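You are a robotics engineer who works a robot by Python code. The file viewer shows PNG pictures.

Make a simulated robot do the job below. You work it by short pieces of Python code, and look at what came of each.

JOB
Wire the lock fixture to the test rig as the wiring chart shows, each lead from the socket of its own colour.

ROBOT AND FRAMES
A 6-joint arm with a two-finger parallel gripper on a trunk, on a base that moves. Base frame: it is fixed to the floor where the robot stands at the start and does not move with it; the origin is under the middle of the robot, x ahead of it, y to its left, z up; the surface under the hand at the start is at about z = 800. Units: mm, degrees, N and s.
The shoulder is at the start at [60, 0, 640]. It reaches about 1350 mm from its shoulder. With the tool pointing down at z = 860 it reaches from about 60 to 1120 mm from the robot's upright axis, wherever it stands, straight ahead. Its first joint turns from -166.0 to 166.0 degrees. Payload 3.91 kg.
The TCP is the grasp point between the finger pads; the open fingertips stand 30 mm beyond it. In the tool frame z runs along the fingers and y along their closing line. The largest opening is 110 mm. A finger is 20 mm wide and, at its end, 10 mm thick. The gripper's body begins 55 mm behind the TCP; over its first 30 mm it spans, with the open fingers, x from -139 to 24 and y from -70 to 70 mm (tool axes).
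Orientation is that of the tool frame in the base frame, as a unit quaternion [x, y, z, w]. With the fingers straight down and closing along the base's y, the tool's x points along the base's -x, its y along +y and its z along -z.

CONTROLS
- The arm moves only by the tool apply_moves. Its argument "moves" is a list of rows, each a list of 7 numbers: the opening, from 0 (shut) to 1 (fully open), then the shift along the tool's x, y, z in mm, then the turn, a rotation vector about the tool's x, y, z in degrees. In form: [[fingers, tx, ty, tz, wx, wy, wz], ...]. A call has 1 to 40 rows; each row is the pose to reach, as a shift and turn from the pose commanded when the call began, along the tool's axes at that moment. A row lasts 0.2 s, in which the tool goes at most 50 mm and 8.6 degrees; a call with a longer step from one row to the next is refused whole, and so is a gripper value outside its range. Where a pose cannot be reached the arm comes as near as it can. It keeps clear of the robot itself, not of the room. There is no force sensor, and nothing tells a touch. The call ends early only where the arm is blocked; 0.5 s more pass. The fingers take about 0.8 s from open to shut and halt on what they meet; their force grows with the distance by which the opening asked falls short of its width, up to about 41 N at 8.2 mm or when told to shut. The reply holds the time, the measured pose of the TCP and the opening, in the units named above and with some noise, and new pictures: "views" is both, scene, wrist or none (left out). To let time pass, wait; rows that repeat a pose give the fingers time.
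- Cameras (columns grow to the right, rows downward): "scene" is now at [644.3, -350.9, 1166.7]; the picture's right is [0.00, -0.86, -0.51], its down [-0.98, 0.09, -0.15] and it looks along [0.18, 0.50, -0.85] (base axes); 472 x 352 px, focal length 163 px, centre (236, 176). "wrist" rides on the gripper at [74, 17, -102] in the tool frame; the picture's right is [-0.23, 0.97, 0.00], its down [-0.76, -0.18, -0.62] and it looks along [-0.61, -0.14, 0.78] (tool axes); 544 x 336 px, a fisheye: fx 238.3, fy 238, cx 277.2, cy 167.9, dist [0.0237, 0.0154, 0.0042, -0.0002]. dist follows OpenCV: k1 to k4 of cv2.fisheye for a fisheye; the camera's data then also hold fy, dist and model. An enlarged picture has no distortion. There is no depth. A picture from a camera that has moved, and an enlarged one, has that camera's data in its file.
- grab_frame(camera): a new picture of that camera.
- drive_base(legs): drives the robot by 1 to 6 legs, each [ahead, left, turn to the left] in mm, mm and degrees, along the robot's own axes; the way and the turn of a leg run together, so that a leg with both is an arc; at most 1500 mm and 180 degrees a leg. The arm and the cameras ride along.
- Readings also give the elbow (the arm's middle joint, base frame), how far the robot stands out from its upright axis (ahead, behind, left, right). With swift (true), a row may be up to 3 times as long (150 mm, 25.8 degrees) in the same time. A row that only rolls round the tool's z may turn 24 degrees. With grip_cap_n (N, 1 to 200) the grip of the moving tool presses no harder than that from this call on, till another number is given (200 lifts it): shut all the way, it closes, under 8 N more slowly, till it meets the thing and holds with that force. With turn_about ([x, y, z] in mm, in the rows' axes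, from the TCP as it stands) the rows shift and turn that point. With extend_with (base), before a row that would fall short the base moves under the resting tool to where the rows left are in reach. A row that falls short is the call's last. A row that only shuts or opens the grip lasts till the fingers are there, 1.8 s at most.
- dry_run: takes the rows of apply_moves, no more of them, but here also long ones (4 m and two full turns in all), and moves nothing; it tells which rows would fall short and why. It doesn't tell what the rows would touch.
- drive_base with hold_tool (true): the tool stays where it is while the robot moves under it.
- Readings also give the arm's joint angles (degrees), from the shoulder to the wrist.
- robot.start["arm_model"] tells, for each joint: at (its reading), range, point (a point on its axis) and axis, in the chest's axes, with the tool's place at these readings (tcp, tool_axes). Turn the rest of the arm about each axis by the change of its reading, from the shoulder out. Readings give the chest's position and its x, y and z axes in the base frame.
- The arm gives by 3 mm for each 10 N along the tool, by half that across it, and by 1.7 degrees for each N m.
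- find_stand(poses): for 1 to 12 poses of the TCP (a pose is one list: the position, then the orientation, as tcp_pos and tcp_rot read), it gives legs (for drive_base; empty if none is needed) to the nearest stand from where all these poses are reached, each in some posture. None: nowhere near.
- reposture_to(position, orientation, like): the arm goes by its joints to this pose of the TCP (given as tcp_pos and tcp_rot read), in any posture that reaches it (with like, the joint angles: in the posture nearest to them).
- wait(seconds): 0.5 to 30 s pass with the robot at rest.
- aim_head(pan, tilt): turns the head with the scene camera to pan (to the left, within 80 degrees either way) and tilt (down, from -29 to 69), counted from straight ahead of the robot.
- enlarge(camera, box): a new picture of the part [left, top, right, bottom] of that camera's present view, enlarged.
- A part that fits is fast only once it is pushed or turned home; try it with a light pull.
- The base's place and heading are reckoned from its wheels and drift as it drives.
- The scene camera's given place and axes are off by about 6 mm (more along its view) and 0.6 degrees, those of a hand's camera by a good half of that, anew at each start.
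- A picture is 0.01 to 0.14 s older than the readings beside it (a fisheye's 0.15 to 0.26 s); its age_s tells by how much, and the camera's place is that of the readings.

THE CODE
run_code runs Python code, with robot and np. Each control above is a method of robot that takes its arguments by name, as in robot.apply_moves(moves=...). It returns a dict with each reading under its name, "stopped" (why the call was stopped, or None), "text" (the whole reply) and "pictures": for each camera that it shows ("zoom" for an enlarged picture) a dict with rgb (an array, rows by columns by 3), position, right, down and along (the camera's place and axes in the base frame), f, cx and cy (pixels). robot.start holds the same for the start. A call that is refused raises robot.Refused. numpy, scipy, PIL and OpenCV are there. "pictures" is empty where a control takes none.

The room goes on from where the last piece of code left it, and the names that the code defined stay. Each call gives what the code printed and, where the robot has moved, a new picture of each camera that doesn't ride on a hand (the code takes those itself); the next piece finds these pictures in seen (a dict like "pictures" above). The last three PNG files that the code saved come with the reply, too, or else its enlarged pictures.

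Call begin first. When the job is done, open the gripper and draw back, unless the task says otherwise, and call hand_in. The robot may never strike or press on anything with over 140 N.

Request:
begin()

```text
The code runs in /workdir/runs/start0.
time_s: 0.0
tcp_pos: [517.8, -397.0, 1114.8]
tcp_rot: [0.0, 1.0, 0.0, 0.0]
grip_width: 110.0
joint angles: [41.0, 1.3, 0.0, 84.1, 0.1, 94.3, -41.0]
elbow: [105.1, -38.9, 1231.4]
robot x, y, heading: [0.9, 0.1, 0.1]
stands out: [659.0, 305.0, 305.0, 467.0]
chest position: [61.2, -0.8, 639.5]
chest axes: [[1.0, 0.0, -0.0026], [0.0, 1.0, 0.0014], [0.0026, -0.0014, 1.0]]
head pan, tilt: [30.7, -10.1]
at 0 s; pictures: scene
```

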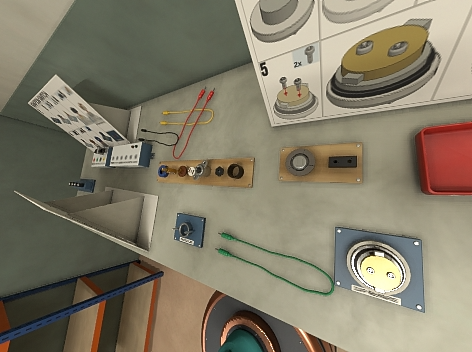

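```python
import numpy as np, cv2
from PIL import Image
for k,v in robot.start.items():
    if k!='pictures': print(k, v)
for k,p in robot.start['pictures'].items():
    print(k,{a:b for a,b in p.items() if a!='rgb'})
r=robot.grab_frame(camera='wrist')
print({a:b for a,b in r['pictures']['wrist'].items() if a!='rgb'})
Image.fromarray(r['pictures']['wrist']['rgb']).resize((1088,672)).save('w.png')
r=robot.grab_frame(camera='scene')
Image.fromarray(r['pictures']['scene']['rgb']).resize((1416,1056)).save('s.png')
```

```text
stopped None
text time_s: 0.0
tcp_pos: [517.8, -397.0, 1114.8]
tcp_rot: [0.0, 1.0, 0.0, 0.0]
grip_width: 110.0
joint angles: [41.0, 1.3, 0.0, 84.1, 0.1, 94.3, -41.0]
elbow: [105.1, -38.9, 1231.4]
robot x, y, heading: [0.9, 0.1, 0.1]
stands out: [659.0, 305.0, 305.0, 467.0]
chest position: [61.2, -0.8, 639.5]
chest axes: [[1.0, 0.0, -0.0026], [0.0, 1.0, 0.0014], [0.0026, -0.0014, 1.0]]
head pan, tilt: [30.7, -10.1]
time_s 0.0
tcp_pos [517.8, -397.0, 1114.8]
tcp_rot [0.0, 1.0, 0.0, 0.0]
grip_width 110.0
joint angles [41.0, 1.3, 0.0, 84.1, 0.1, 94.3, -41.0]
elbow [105.1, -38.9, 1231.4]
robot x, y, heading [0.9, 0.1, 0.1]
stands out [659.0, 305.0, 305.0, 467.0]
chest position [61.2, -0.8, 639.5]
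chest axes [[1.0, 0.0, -0.0026], [0.0, 1.0, 0.0014], [0.0026, -0.0014, 1.0]]
head pan, tilt [30.7, -10.1]
arm_model {'at': [41.01, 1.34, 0.0, 84.09, 0.12, 94.33, -40.99], 'range': [[-164.0, 164.0], [-84.0, 118.0], [0.0, 0.0], [2.0, 147.0], [-164.0, 164.0], [-115.0, 115.0], [-172.0, 172.0]], 'point': [[-1.3, 0.7, -149.3], [-1.7, 0.9, 0.7], [1.0, -1.6, 178.5], [42.2, -37.7, 592.4], [170.9, -149.7, 652.9], [450.7, -393.1, 683.6], [451.2, -393.3, 613.6]], 'axis': [[0.0026, -0.0014, -1.0], [0.6562, 0.7546, 0.0006], [0.0, 0.0, 0.0], [0.6562, 0.7546, 0.0006], [0.752, -0.654, 0.0825], [0.6561, 0.7547, 0.0028], [0.0072, -0.0025, -1.0]], 'slides': [False, False, False, False, False, False, False], 'tcp': [452.2, -393.6, 478.6], 'tool_axes': [[-1.0, 0.0002, -0.0072], [0.0002, 1.0, -0.0025], [0.0072, -0.0025, -1.0]]}
scene {'position': array([ 644.3, -350.9, 1166.7]), 'right': array([ 8.000e-04, -8.596e-01, -5.110e-01]), 'down': array([-0.9842,  0.0898, -0.1527]), 'along': array([ 0.1771,  0.503 , -0.8459]), 'f': 163.2, 'cx': 236.0, 'cy': 176.0, 'age_s': 0.128}
wrist {'position': array([ 443.5, -379.4, 1215.5]), 'right': array([0.2275, 0.9738, 0.0012]), 'down': array([ 0.7596, -0.1783,  0.6254]), 'along': array([ 0.6092, -0.1415, -0.7803]), 'f': 238.3, 'cx': 277.2, 'cy': 167.9, 'fy': 238.0, 'dist': array([ 0.0237,  0.0154,  0.0042, -0.0002]), 'model': 'fisheye', 'age_s': 0.203}
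{'position': array([ 443.5, -379.4, 1215.5]), 'right': array([0.2275, 0.9738, 0.0012]), 'down': array([ 0.7596, -0.1783,  0.6254]), 'along': array([ 0.6092, -0.1415, -0.7803]), 'f': 238.3, 'cx': 277.2, 'cy': 167.9, 'fy': 238.0, 'dist': array([ 0.0237,  0.0154,  0.0042, -0.0002]), 'model': 'fisheye', 'age_s': 0.203}
at 0 s; pictures: w.png, s.png
```

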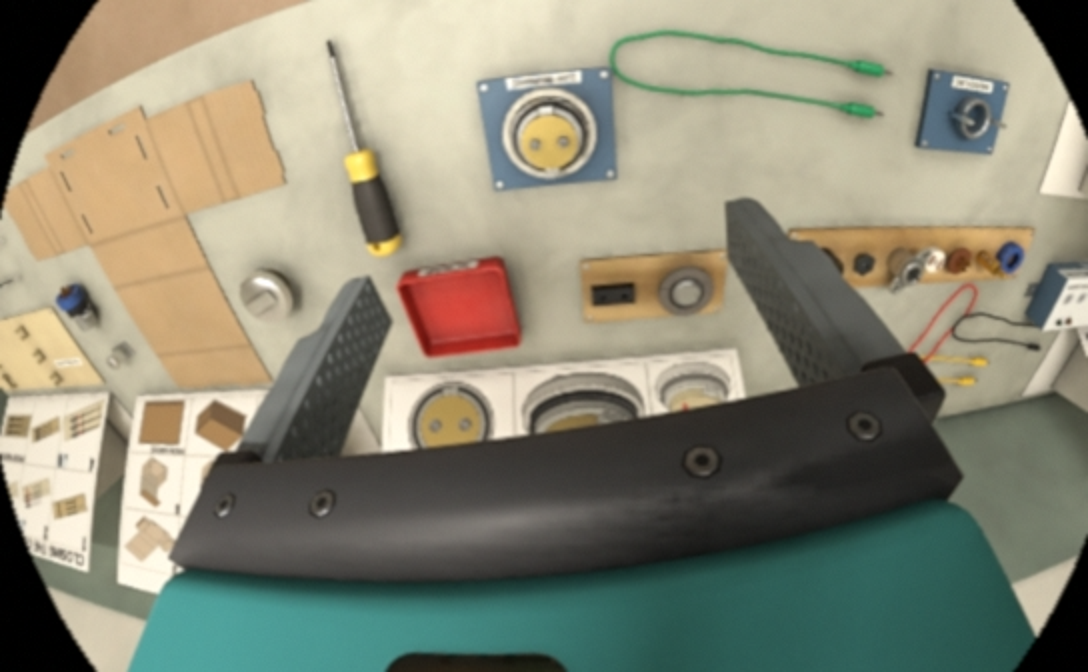

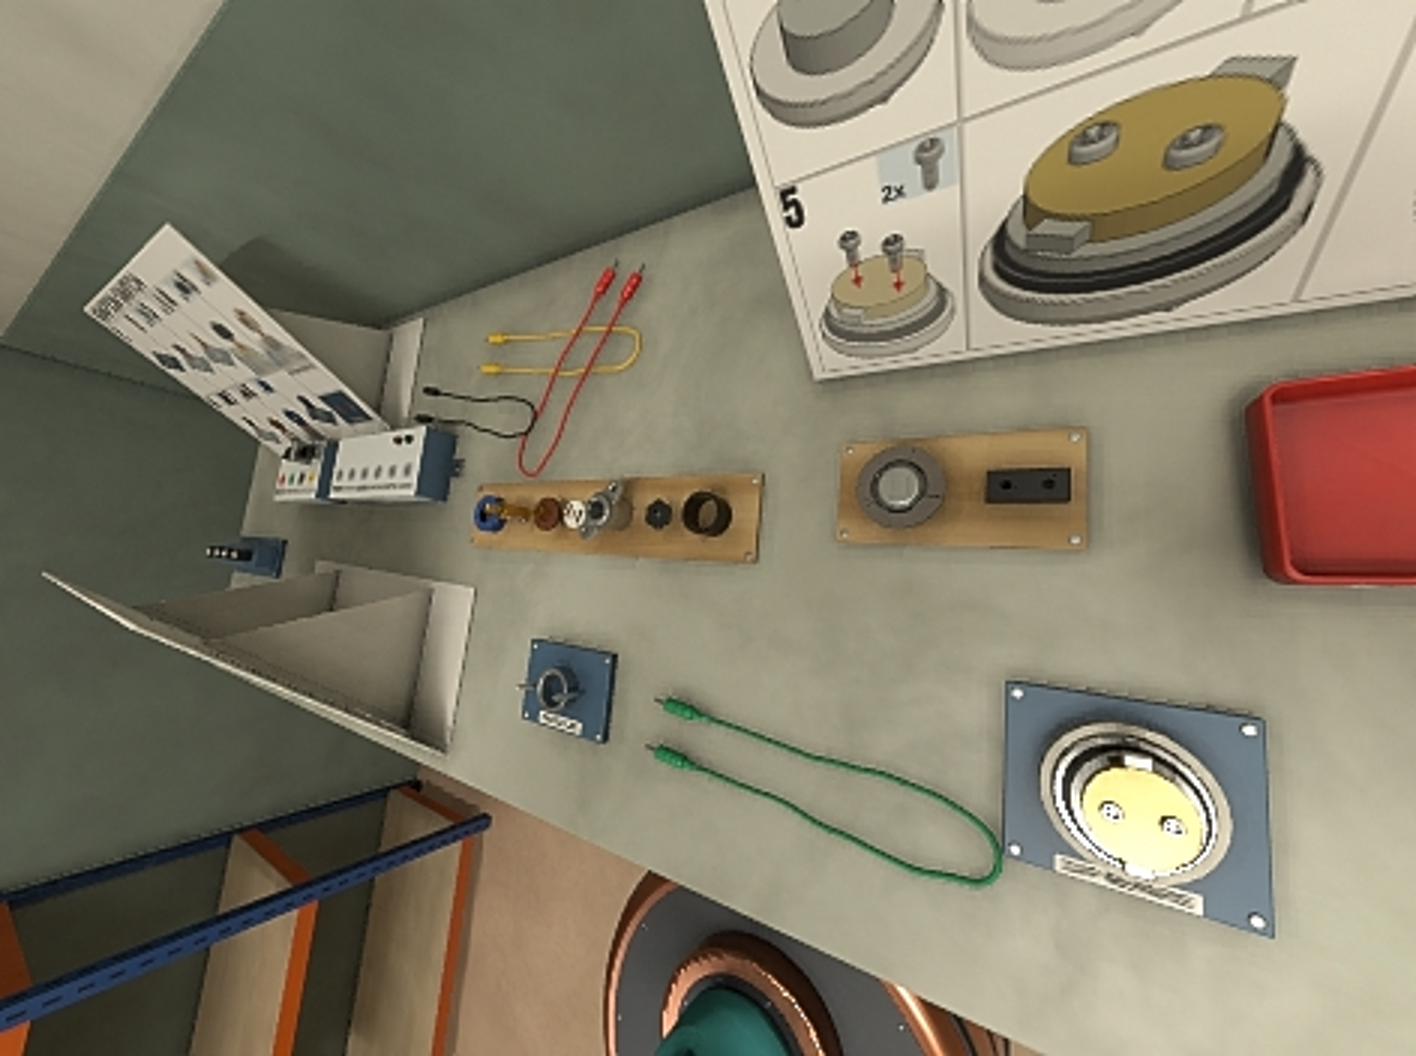

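```python
from scipy.spatial.transform import Rotation as Rot
def ray(p,u,v):
    if p.get('model')=='fisheye':
        K=np.array([[p['f'],0,p['cx']],[0,p['fy'],p['cy']],[0,0,1.]])
        xd=(u-p['cx'])/p['f']; yd=(v-p['cy'])/p['fy']; td=np.hypot(xd,yd); k=p['dist']; t=td
        for _ in range(30):
            f=t*(1+k[0]*t**2+k[1]*t**4+k[2]*t**6+k[3]*t**8)-td
            df=1+3*k[0]*t**2+5*k[1]*t**4+7*k[2]*t**6+9*k[3]*t**8
            t-=f/df
        s=np.sin(t)/max(td,1e-9)
        d=np.array([xd*s,yd*s,np.cos(t)])
    else:
        d=np.array([(u-p['cx'])/p['f'],(v-p['cy'])/p.get('fy',p['f']),1.])
    d=d[0]*np.array(p['right'])+d[1]*np.array(p['down'])+d[2]*np.array(p['along'])
    return np.array(p['position'],float), d/np.linalg.norm(d)
def onz(p,u,v,z=800):
    o,d=ray(p,u,v); return o+d*(z-o[2])/d[2]
def proj(p,X):
    X=np.array(X,float)-p['position']
    x,y,z=X@p['right'],X@p['down'],X@p['along']
    if p.get('model')=='fisheye':
        r=np.hypot(x,y); t=np.arctan2(r,z); k=p['dist']
        td=t*(1+k[0]*t**2+k[1]*t**4+k[2]*t**6+k[3]*t**8)
        s=td/np.maximum(r,1e-9)
        return np.stack([p['cx']+p['f']*x*s,p['cy']+p['fy']*y*s],-1)
    return np.stack([p['cx']+p['f']*x/z,p['cy']+p.get('fy',p['f'])*y/z],-1)
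def tri(obs):
    A=np.zeros((3,3));b=np.zeros(3)
    R=[ray(p,u,v) for p,u,v in obs]
    for o,d in R:
        M=np.eye(3)-np.outer(d,d);A+=M;b+=M@o
    X=np.linalg.solve(A,b)
    return X,[float(np.linalg.norm(np.cross(X-o,d))) for o,d in R]
def save(p,name,s=2):
    im=Image.fromarray(p['rgb']); im=im.resize((int(im.width*s),int(im.height*s)),Image.BICUBIC); im.save(name)
S=r['pictures']['scene']
for n,(u,v) in dict(rigcorner=(150,167),fix=(90,187),green=(225,236),red=(210,95),yellow=(163,113),black=(143,130),chartbase=(155,196),chartbase2=(148,250),edge=(140,258),edge2=(335,345),back=(250,63),back2=(140,107),left=(80,178)).items():
    print(n,onz(S,u,v).round())
z=robot.enlarge(camera='scene',box=[0,60,170,200])
print({a:b for a,b in z['pictures']['zoom'].items() if a!='rgb'}, z['pictures']['zoom']['rgb'].shape)
```

```text
rigcorner [793. 263. 800.]
fix [745. 824. 800.]
green [ 566. -100.  800.]
red [999. -34. 800.]
yellow [1010.  209.  800.]
black [970. 343. 800.]
chartbase [678. 214. 800.]
chartbase2 [490. 227. 800.]
edge [457. 270. 800.]
edge2 [ 409. -330.  800.]
back [1046. -179.  800.]
back2 [1096.  390.  800.]
left [ 812. 1002.  800.]
{'position': array([ 644.3, -350.9, 1166.7]), 'right': array([ 8.000e-04, -8.596e-01, -5.110e-01]), 'down': array([-0.9842,  0.0898, -0.1527]), 'along': array([ 0.1771,  0.503 , -0.8459]), 'f': 410.4, 'cx': 593.4, 'cy': 291.7, 'age_s': 0.128} (352, 472, 3)
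at 0 s; pictures: 004_zoom.png
```

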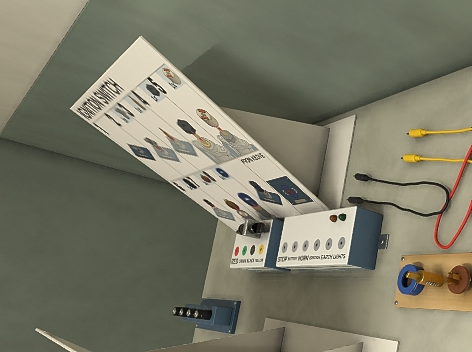

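```python
r=robot.aim_head(pan=60,tilt=0)
print(r['text'])
p=r['pictures']['scene'];print({a:b for a,b in p.items() if a!='rgb'})
save(p,'a.png',2)
r=robot.apply_moves(moves=[[1,0,0,-25,0,0,0],[1,0,0,-50,0,0,0]],views='both')
print(r['text'])
for k,p in r['pictures'].items(): print(k,{a:b for a,b in p.items() if a!='rgb'})
```

```text
time_s: 1.3
tcp_pos: [518.0, -397.1, 1114.9]
tcp_rot: [0.0, 1.0, 0.001, 0.0]
grip_width: 110.0
joint angles: [41.0, 1.4, 0.0, 84.0, 0.1, 94.4, -41.0]
elbow: [105.5, -38.8, 1230.4]
robot x, y, heading: [0.9, 0.1, 0.1]
stands out: [645.0, 305.0, 305.0, 467.0]
chest position: [61.2, -0.8, 639.5]
chest axes: [[1.0, 0.0, -0.0026], [0.0, 1.0, 0.0014], [0.0026, -0.0014, 1.0]]
head pan, tilt: [59.9, -0.1]
{'position': array([ 628.3, -314.1, 1196.1]), 'right': array([ 7.000e-04, -5.004e-01, -8.658e-01]), 'down': array([-1.    ,  0.0013, -0.0015]), 'along': array([ 0.0019,  0.8658, -0.5004]), 'f': 163.2, 'cx': 236.0, 'cy': 176.0, 'age_s': 0.133}
time_s: 3.0
tcp_pos: [518.3, -396.7, 1165.7]
tcp_rot: [0.0, 1.0, 0.001, 0.0]
grip_width: 110.0
joint angles: [41.1, 2.3, 0.0, 77.5, 0.1, 100.0, -41.0]
elbow: [113.2, -45.0, 1227.9]
joints allow a turn about the tool's z of: [210.0, -130.0]
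robot x, y, heading: [0.9, 0.1, 0.1]
stands out: [643.0, 305.0, 305.0, 466.0]
chest position: [61.1, -0.8, 639.5]
chest axes: [[1.0, 0.0, -0.0026], [0.0, 1.0, 0.0014], [0.0026, -0.0014, 1.0]]
head pan, tilt: [59.9, -0.1]
scene {'position': array([ 626.7, -313.6, 1247.6]), 'right': array([ 0.0009, -0.5005, -0.8657]), 'down': array([-1.    ,  0.0012, -0.0018]), 'along': array([ 0.0019,  0.8657, -0.5005]), 'f': 163.2, 'cx': 236.0, 'cy': 176.0, 'age_s': 0.117}
wrist {'position': array([ 441.9, -377.4, 1266.1]), 'right': array([0.2268, 0.9739, 0.0011]), 'down': array([ 0.7613, -0.1779,  0.6235]), 'along': array([ 0.6074, -0.1406, -0.7818]), 'f': 238.3, 'cx': 277.2, 'cy': 167.9, 'fy': 238.0, 'dist': array([ 0.0237,  0.0154,  0.0042, -0.0002]), 'model': 'fisheye', 'age_s': 0.225}
at 3 s; pictures: scene, a.png
```

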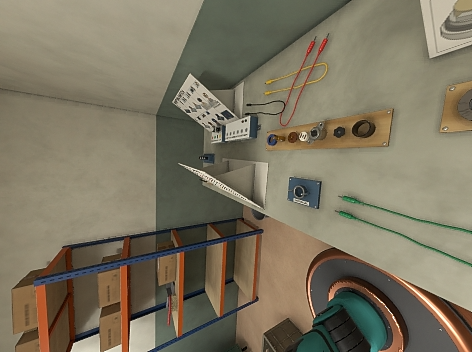

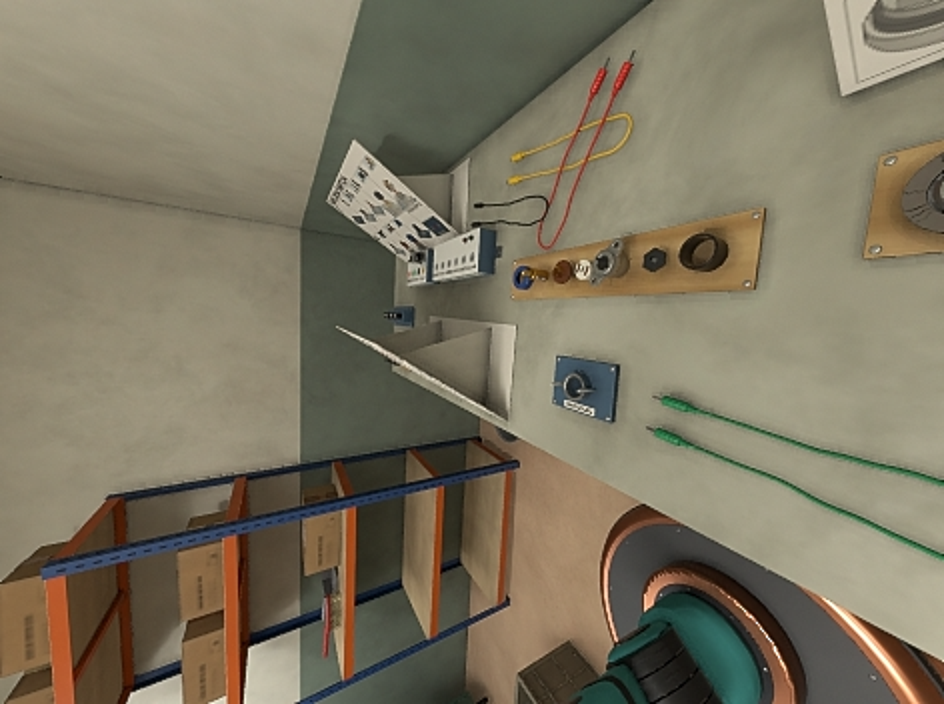

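```python
S2=r['pictures']['scene']
print(tri([(S,14,191),(S2,178,164)]))
print(tri([(S,56,75),(S2,189,73)]))
print(tri([(S,28,103),(S2,173,101)]))
class St: pass
G=St()
G.pos=np.array([517.8,-397.0,1164.8]); G.R=Rot.from_quat([0,1,0,0]); G.g=1.0; G.last=r
DOWN=Rot.from_quat([0,1,0,0])
def sync(r):
    G.pos=np.array(r['tcp_pos'],float); G.R=Rot.from_quat(r['tcp_rot']); G.last=r
def rows_to(way,step=40,dstep=7,g=None):
    rows=[];p0,R0=G.pos,G.R; pp,RR=p0,R0
    for w in way:
        p=np.array(w[0],float); R=w[1] if w[1] is not None else RR
        gg=w[2] if len(w)>2 and w[2] is not None else (G.g if g is None else g)
        rv=(RR.inv()*R).as_rotvec()
        n=int(max(1,np.ceil(np.linalg.norm(p-pp)/step),np.ceil(np.degrees(np.linalg.norm(rv))/dstep)))
        for i in range(1,n+1):
            rows.append((gg,pp+(p-pp)*i/n,RR*Rot.from_rotvec(rv*i/n)))
        pp,RR=p,R
    return rows
def rel(rows):
    return [[float(g)]+list(map(float,G.R.inv().apply(p-G.pos)))+list(map(float,(G.R.inv()*R).as_rotvec(degrees=True))) for g,p,R in rows]
def run_rows(rows,views='none',quiet=False,**kw):
    while rows:
        ch,rows=rows[:40],rows[40:]
        a=dict(moves=rel(ch),**kw)
        if not rows and views!='none': a['views']=views
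        r=robot.apply_moves(**a)
        G.g,G.pos,G.R=ch[-1]; G.last=r
        e=np.array(r['tcp_pos'])-G.pos; er=np.degrees((G.R.inv()*Rot.from_quat(r['tcp_rot'])).magnitude())
        if r['stopped']:
            print('STOPPED',r['text']); sync(r); return r
    if not quiet: print('tcp',r['tcp_pos'],'err',e.round(1),round(er,2),'w',r['grip_width'],'j',r['joint angles'])
    return r
def go(p,R=None,g=None,step=40,dstep=7,views='none',quiet=False,**kw):
    return run_rows(rows_to([(p,R,g)],step,dstep),views,quiet,**kw)
def dry(way):
    rows=[(G.g,np.array(w[0],float),w[1]) for w in way]
    return robot.dry_run(moves=rel(rows))['text']
def cam(c='scene'):
    return robot.grab_frame(camera=c)['pictures'][c]
def zoom(c,box):
    return robot.enlarge(camera=c,box=[float(b) for b in box])['pictures']['zoom']
print(dry([([520,-397,1350],DOWN),([520,0,1350],DOWN),([520,400,1350],DOWN)]))
```

```text
(array([ 696.27316838,  660.0457397 , 1067.67177068]), [0.5233832732270088, 0.523383273226829])
(array([1080.98999431,  417.68441439, 1064.91952068]), [4.094605482621568, 4.094605482621469])
(array([1081.99063214,  743.09823258, 1080.25555214]), [5.246959683401282, 5.24695968340163])
would fall short: row 1, 2, 3 (row 1: joint 5 at its end (1 is at the shoulder); short by 57.0 mm and 0.0 degrees; no clear posture reaches the last pose from here; it does with the tool turned by [30.0, 0.0, 0.0] degrees about the base axes; with extend_with the robot looks for a place from which the rows are in reach)
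at 3 s; pictures: scene
```

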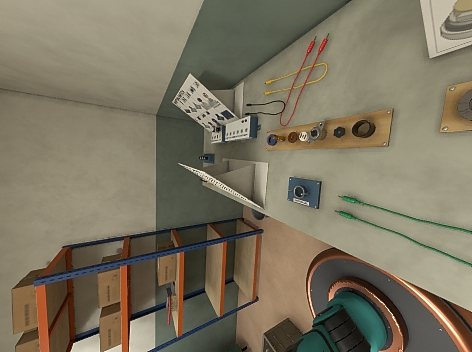

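```python
print(dry([([520,-397,1250],DOWN),([450,0,1250],DOWN),([400,400,1250],DOWN)]))
go([520,-397,1250],DOWN)
go([450,0,1250],DOWN)
r=robot.aim_head(pan=35,tilt=-15)
A1=r['pictures']['scene'];save(A1,'a.png',3)
```

```text
every row is in reach
tcp [519.3, -396.4, 1249.9] err [-0.7  0.6 -0.1] 0.11 w 110.0 j [40.9, 5.6, 0.0, 64.2, 0.2, 110.0, -40.9]
tcp [448.8, 1.1, 1248.5] err [-1.2  1.1 -1.5] 0.0 w 110.0 j [-0.1, -15.2, 0.0, 85.1, 0.0, 110.0, 0.1]
at 9 s; pictures: scene, a.png
```

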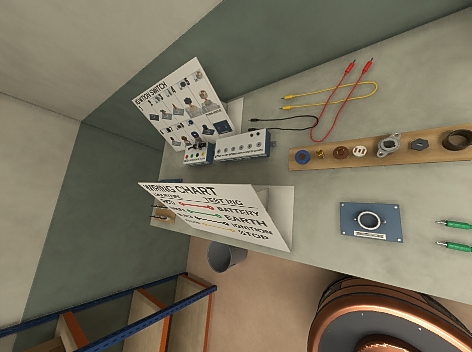

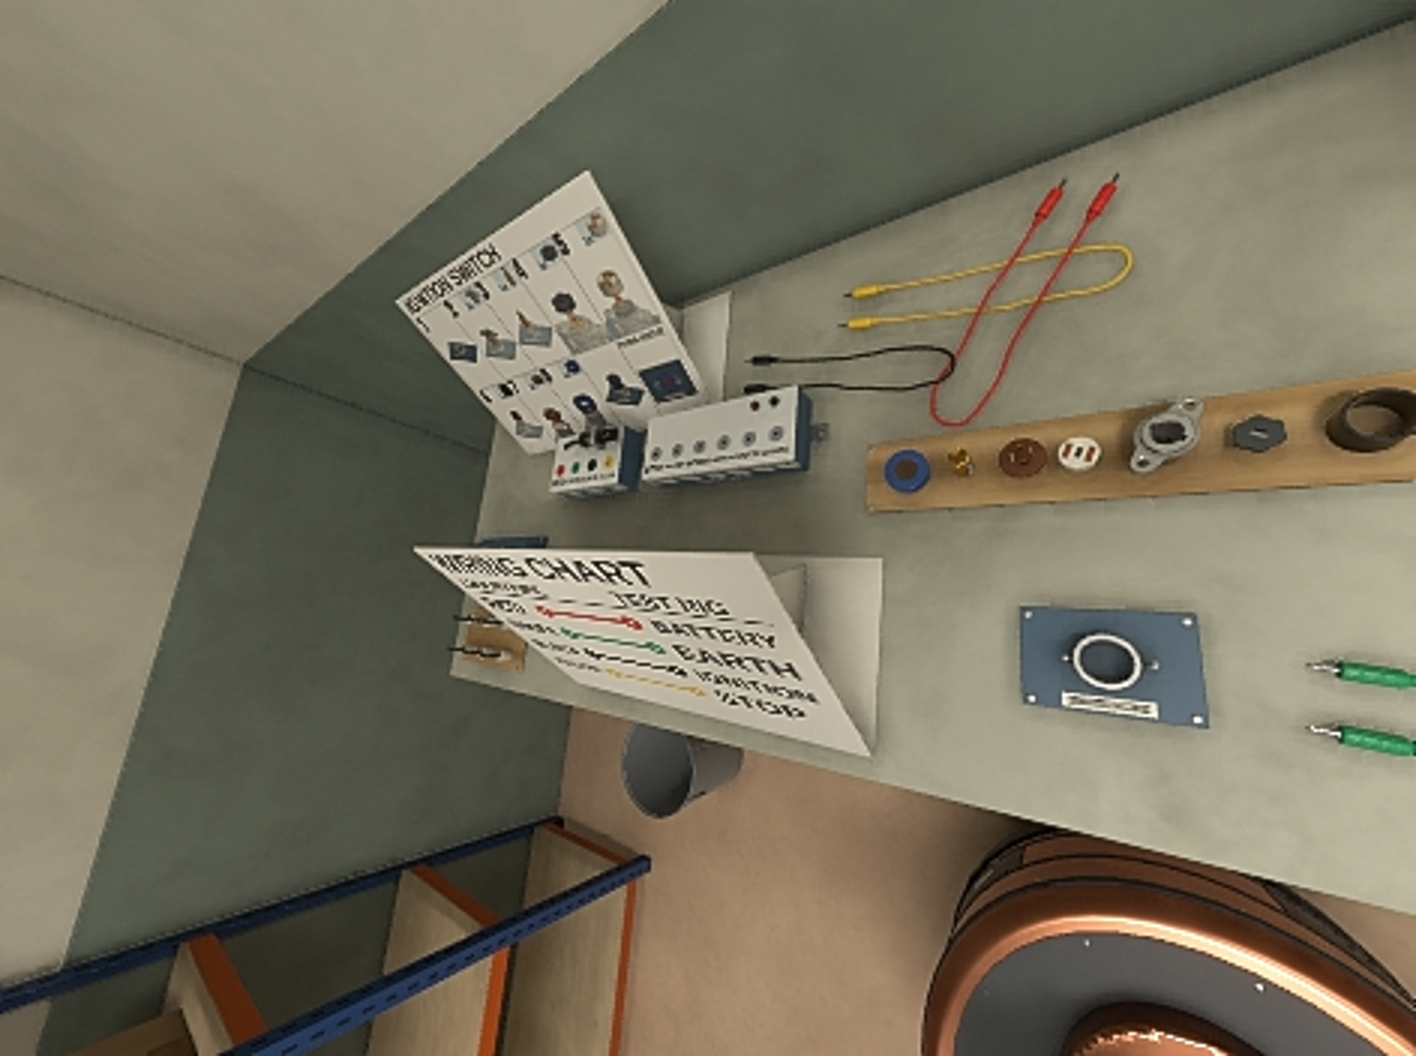

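```python
go([280,380,1230],DOWN)
r=robot.aim_head(pan=0,tilt=-29)
A2=r['pictures']['scene'];save(A2,'a.png',3)
```

```text
tcp [278.4, 382.4, 1228.7] err [-1.6  2.4 -1.3] 0.32 w 110.0 j [-60.5, -11.3, 0.0, 84.2, -0.3, 107.1, 60.4]
at 13 s; pictures: scene, a.png
```

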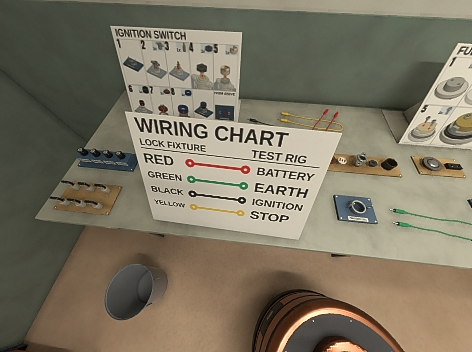

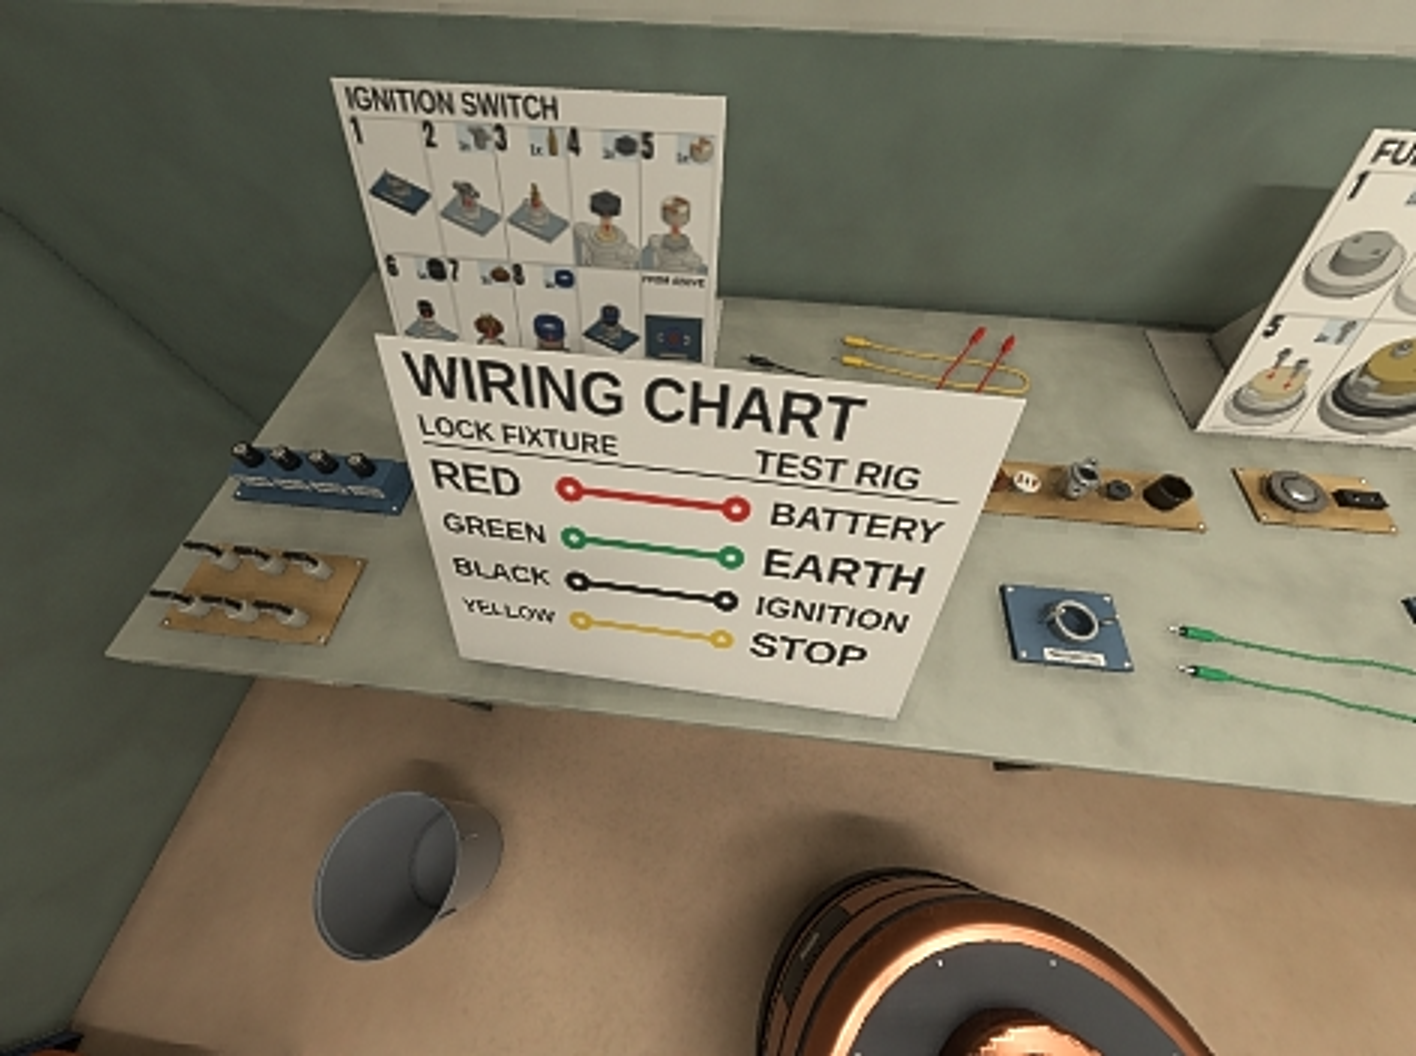

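```python
print(dry([([700,400,1220],DOWN)]))
go([700,400,1220],DOWN)
r=robot.aim_head(pan=0,tilt=0)
A3=r['pictures']['scene'];save(A3,'a.png',3)
print({a:b for a,b in A3.items() if a!='rgb'})
W3=cam('wrist');save(W3,'w.png',2)
```

```text
every row is in reach
tcp [698.5, 402.5, 1220.0] err [-1.5  2.5  0. ] 0.16 w 110.0 j [-32.3, 21.8, 0.0, 45.3, -0.1, 112.6, 32.3]
{'position': array([ 809.4,  403.2, 1253.8]), 'right': array([-3.e-04, -1.e+00, -1.e-03]), 'down': array([-1.0e+00,  3.0e-04, -2.3e-03]), 'along': array([ 0.0023,  0.001 , -1.    ]), 'f': 163.2, 'cx': 236.0, 'cy': 176.0, 'age_s': 0.108}
at 17 s; pictures: scene, a.png, w.png
```

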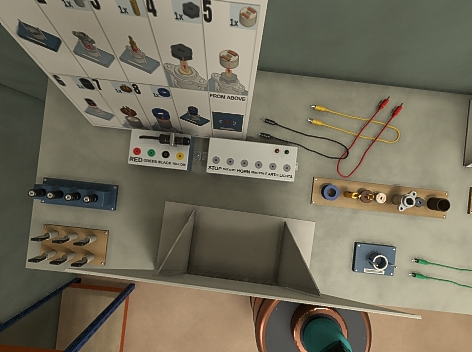

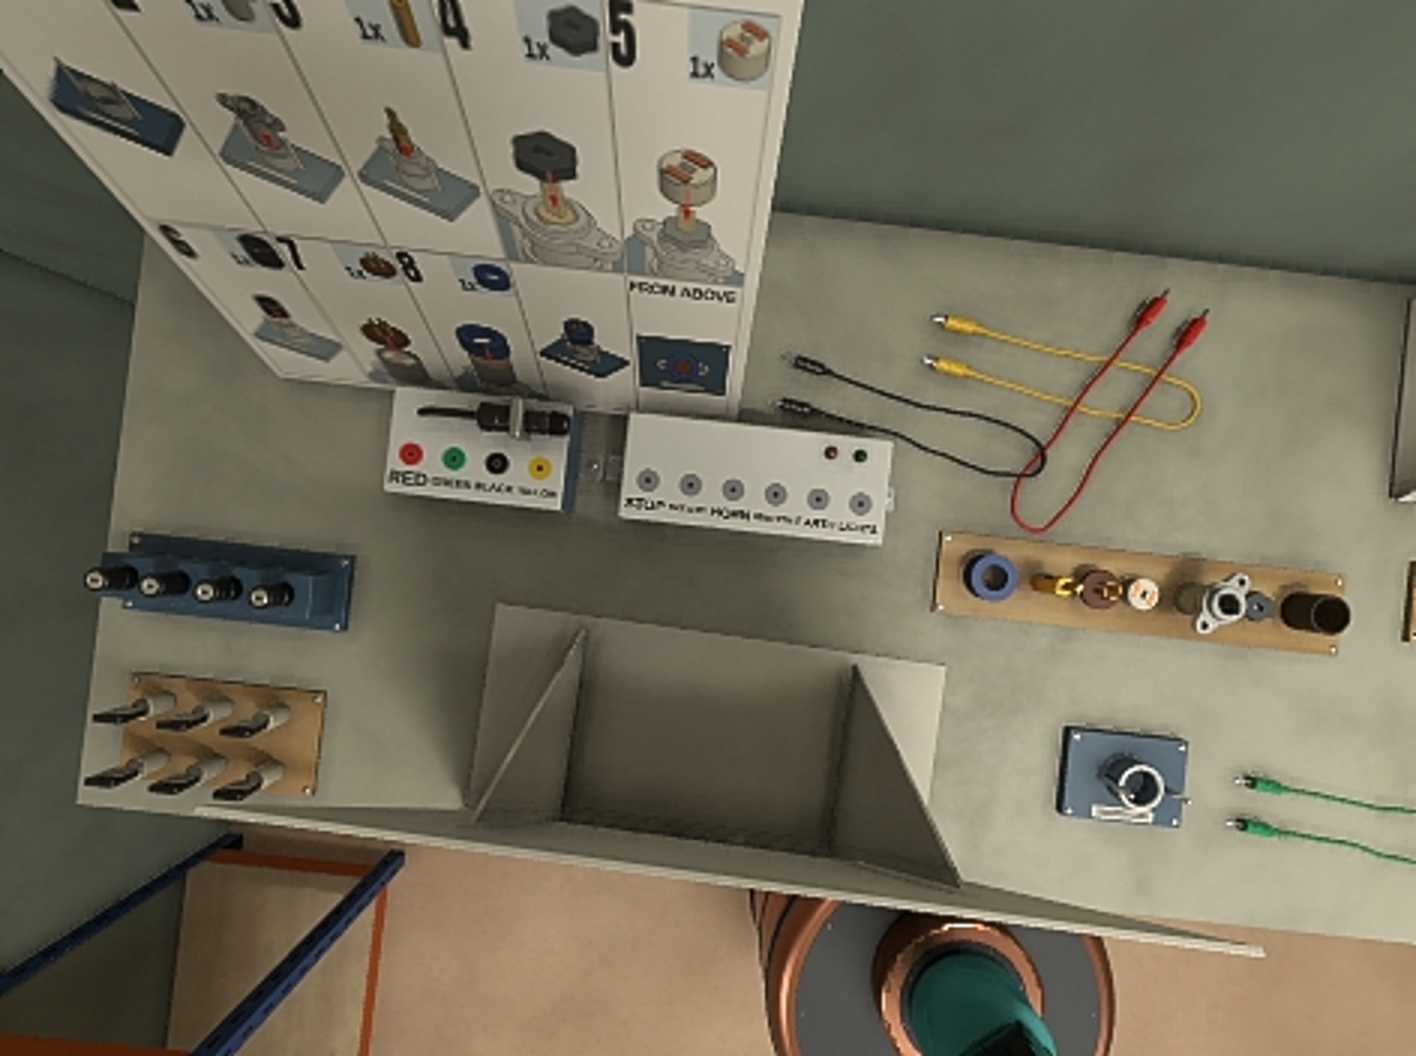

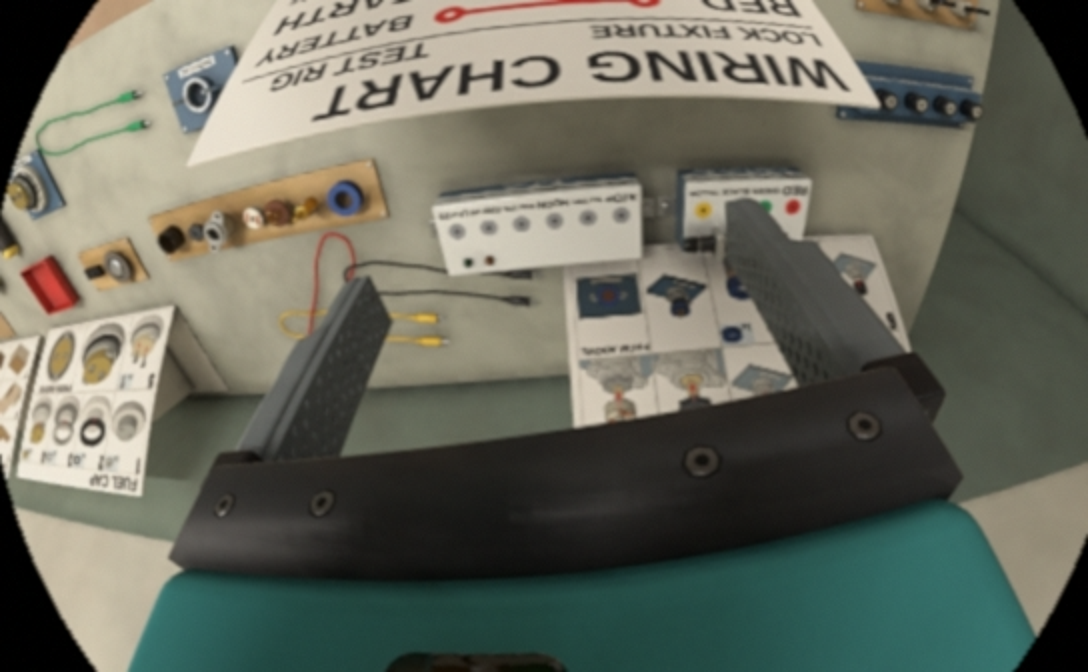

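```python
Z1=zoom('scene',[120,118,200,178]);save(Z1,'a.png',2.5)
Z2=zoom('scene',[200,122,304,200]);save(Z2,'b.png',2.5)
Z3=zoom('scene',[250,80,410,200]);save(Z3,'c.png',2.5)
```

```text
at 17 s; pictures: a.png, b.png, c.png
```

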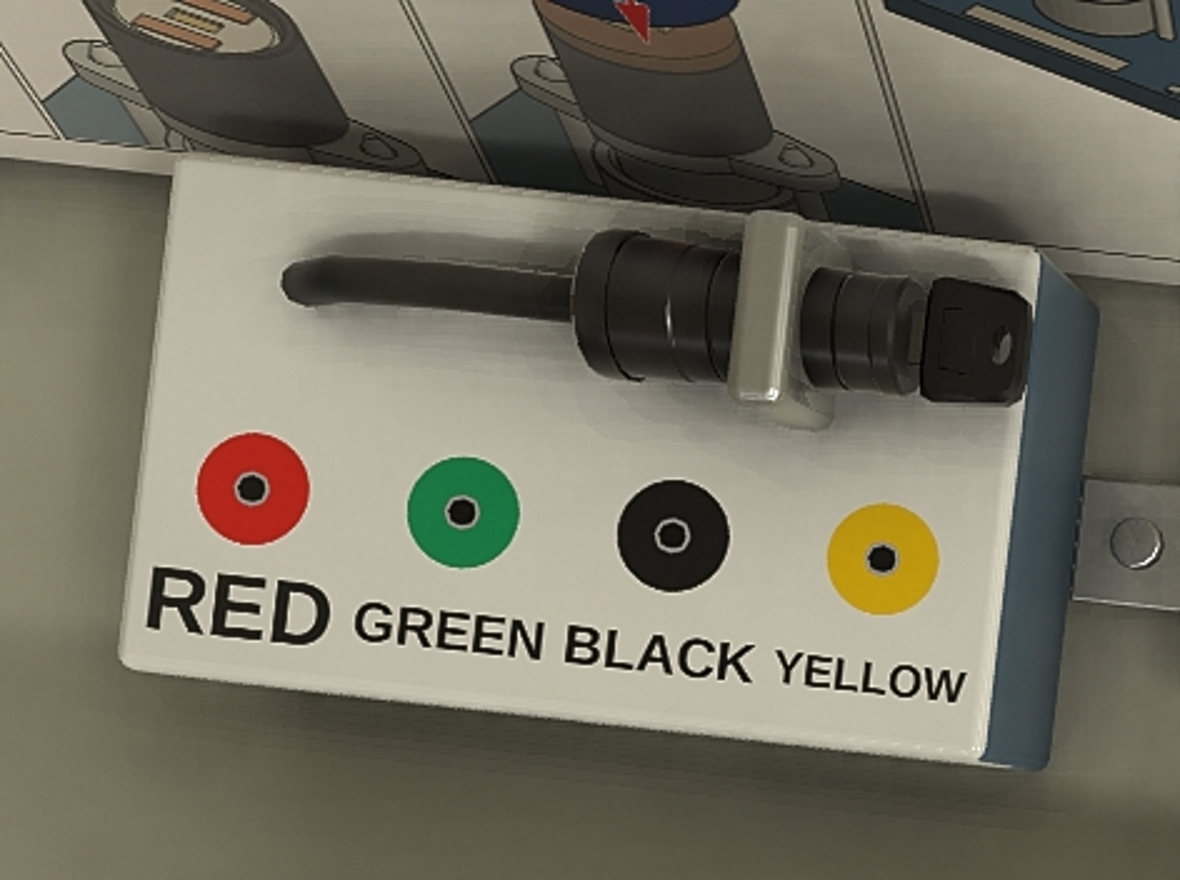

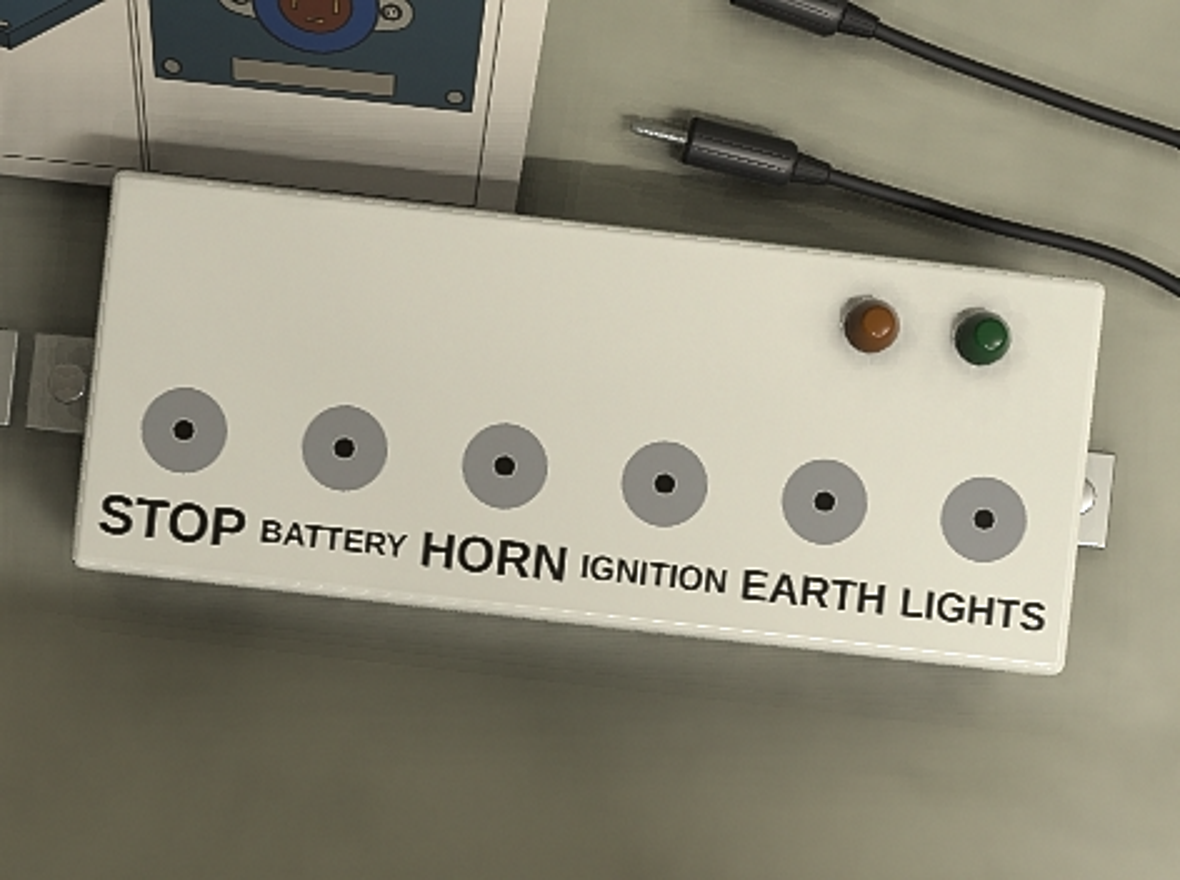

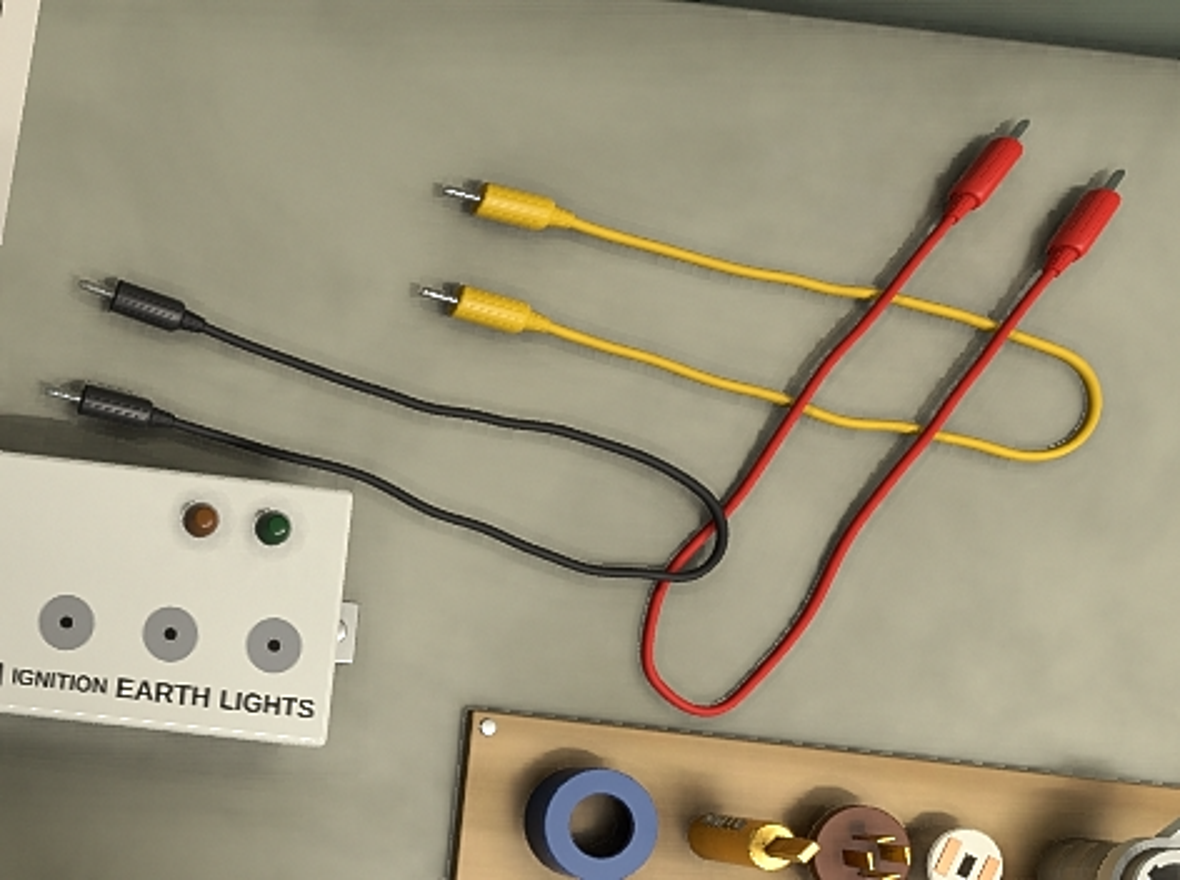

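```python
def Rz(a): return Rot.from_euler('z',a,degrees=True)
def Rx(a): return Rot.from_euler('x',a,degrees=True)
def Ry(a): return Rot.from_euler('y',a,degrees=True)
for n,(u,v) in dict(red=(410,454),yel=(540,468),stop=(648,480),lights=(861,503)).items():
    print(n,onz(A3,u/3,v/3,860).round())
print('tri red',tri([(A3,410/3,454/3),(A1,560/3,470/3)]))
print('tri lights',tri([(A3,861/3,503/3),(A1,776/3,433/3)]))
print('chart TL',tri([(A3,196/3,810/3),(A1,415/3,548/3),(A2,375/3,334/3)]))
print('chart TR',tri([(A3,1263/3,951/3),(A1,752/3,552/3),(A2,1026/3,398/3)]))
print('chart BR',tri([(A1,870/3,755/3),(A2,896/3,718/3)]))
print('chart BL',onz(A2,461/3,658/3))
print('ign TL',tri([(A1,395/3,301/3),(A2,332/3,78/3)]))
print('ign TR',tri([(A1,588/3,171/3),(A2,726/3,97/3)]))
print('ign BL',onz(A3,280/3,377/3),'BR',onz(A3,737/3,420/3))
print('base plate',[onz(A3,u/3,v/3).round() for u,v in [(497,603),(946,665)]])
print('table corner',tri([(A3,78/3,803/3),(A1,451/3,675/3),(A2,106/3,655/3)]), onz(A3,1416/3,943/3), onz(A3,145/3,228/3),onz(A3,1416/3,285/3))
print('bin',onz(A2,440/3,860/3,0),'floor corner',onz(A2,255/3,680/3,0),onz(A2,80/3,1020/3,0))
print('fuel chart',onz(A2,1197/3,430/3),tri([(A2,1376/3,130/3),(W3,143/2,494/2)]))
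```

```text
red [870. 643. 860.]
yel [859. 539. 860.]
stop [849. 452. 860.]
lights [830. 281. 860.]
tri red (array([869.36510008, 646.45334819, 856.70252635]), [1.406979709335287, 1.406979709335468])
tri lights (array([830.87496908, 277.30399908, 849.45219131]), [0.07033951135269936, 0.0703395113527993])
chart TL (array([ 699.71753125,  602.91534949, 1065.80831355]), [2.2753635754460304, 2.355401306588815, 0.5118141716641197])
chart TR (array([ 644.91628273,  189.27517075, 1063.37620407]), [1.306446361988931, 1.0496774773626554, 0.4379495214058785])
chart BR (array([495.39503258, 211.79499987, 809.79104013]), [0.7271844087730382, 0.727184408773061])
chart BL [552.08236664 628.38773409 800.        ]
ign TL (array([1093.02492651,  777.89092591, 1068.84295121]), [4.671178055925668, 4.671178055925764])
ign TR (array([1054.04961971,  365.51526496, 1064.24414101]), [2.534094716843213, 2.5340947168432097])
ign BL [950.74531873 800.94590633 800.        ] BR [910.58395998 376.73241498 800.        ]
base plate [array([741., 599., 800.]), array([684., 183., 800.])]
table corner (array([555.86055536, 984.19359457, 802.20535159]), [1.2619055508978407, 2.5505548375950764, 2.907766389245486]) [ 426.89090961 -250.24234787  800.        ] [1089.38055056  926.74317418  800.        ] [1035.40966083 -252.4444954   800.        ]
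bin [310.14600728 970.70780798   0.        ] floor corner [ 693.97279774 1546.44165133    0.        ] [  52.8067734  1599.98335551    0.        ]
fuel chart [ 840.35849871 -238.37559999  800.        ] (array([ 934.32496792, -193.80849889, 1087.19875153]), [6.168012913729159, 6.16801291372946])
at 17 s; pictures: none, as the robot has not moved
```

```python
def tf(r): return np.array(r['tcp_pos'],float),Rot.from_quat(r['tcp_rot'])
ims=[]
for pan,tilt in [(0,20),(0,40),(0,55),(0,69),(30,45),(80,0)]:
    r=robot.aim_head(pan=pan,tilt=tilt);p=r['pictures']['scene'];P,R=tf(r)
    print(r['head pan, tilt'],R.inv().apply(p['position']-P).round(1),R.inv().apply(p['along']).round(3),R.inv().apply(p['right']).round(3),r['stands out'],r['tcp_pos'],r['stopped'])
    ims.append(p['rgb'])
Image.fromarray(np.vstack([np.hstack(ims[:3]),np.hstack(ims[3:])])).save('a.png')
```

```text
[0.1, 20.1] [-76.2   1.3 -30.1] [0.344 0.    0.939] [-0.002 -1.     0.001] [815.0, 305.0, 473.0, 305.0] [698.8, 402.1, 1220.7] None
[0.1, 30.0] [-59.4   1.2 -33.3] [0.5   0.    0.866] [-0.002 -1.     0.001] [810.0, 305.0, 473.0, 305.0] [698.8, 402.1, 1220.7] None
[0.1, 30.0] [-59.4   1.2 -33.3] [0.5   0.    0.866] [-0.002 -1.     0.001] [810.0, 305.0, 473.0, 305.0] [698.8, 402.1, 1220.7] None
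[0.1, 30.0] [-59.4   1.2 -33.3] [0.5   0.    0.866] [-0.002 -1.     0.001] [810.0, 305.0, 473.0, 305.0] [698.8, 402.1, 1220.7] None
[1.8, 30.8] [-58.    4.  -33.7] [0.513 0.025 0.858] [-0.002 -0.999  0.03 ] [809.0, 305.0, 473.0, 305.0] [698.8, 402.1, 1220.7] None
[79.9, 0.1] [-110.3   95.6 -111.9] [0.003 0.984 0.176] [ 0.001 -0.176  0.984] [826.0, 305.0, 495.0, 305.0] [698.8, 402.1, 1220.7] None
at 24 s; pictures: scene, a.png
```

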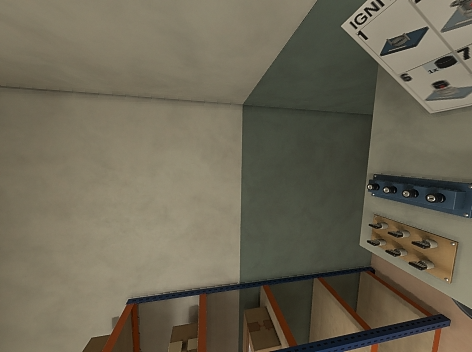

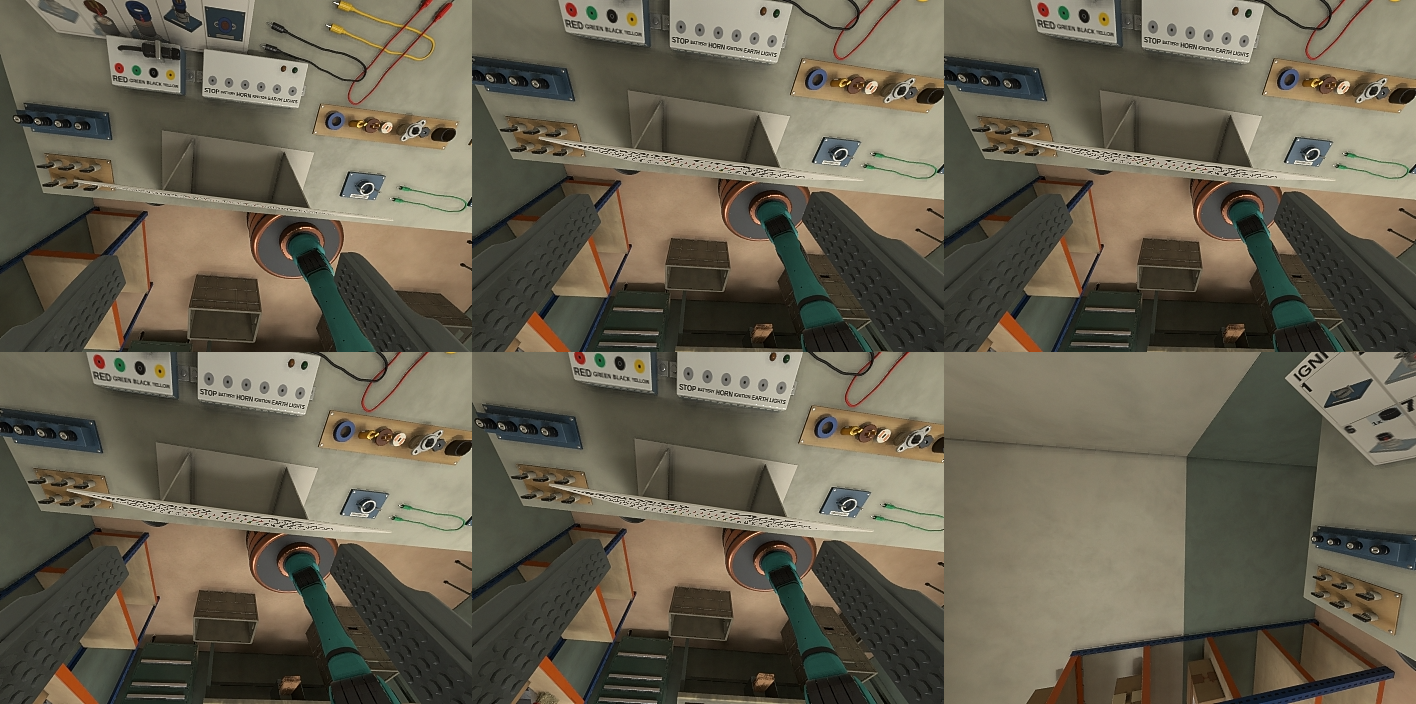

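```python
r=robot.aim_head(pan=0,tilt=28)
go([300,450,1220],DOWN)
go([280,480,1150],DOWN,g=0.25)
sup={}
for yaw in (90,-90):
    ways=[([280,480,1150],Rx(t)*Rz(yaw)*DOWN) for t in (0,20,30,40,50,60)]
    print(dry(ways))
```

```text
tcp [299.3, 453.1, 1217.6] err [-0.7  3.1 -2.4] 0.16 w 110.0 j [-62.3, -5.0, 0.0, 79.6, -0.1, 105.3, 62.3]
tcp [278.6, 481.8, 1148.1] err [-1.4  1.8 -1.9] 0.34 w 27.5 j [-65.7, -5.3, 0.0, 87.5, -0.2, 98.0, 65.7]
every row is in reach
every row is in reach
at 31 s; pictures: scene
```

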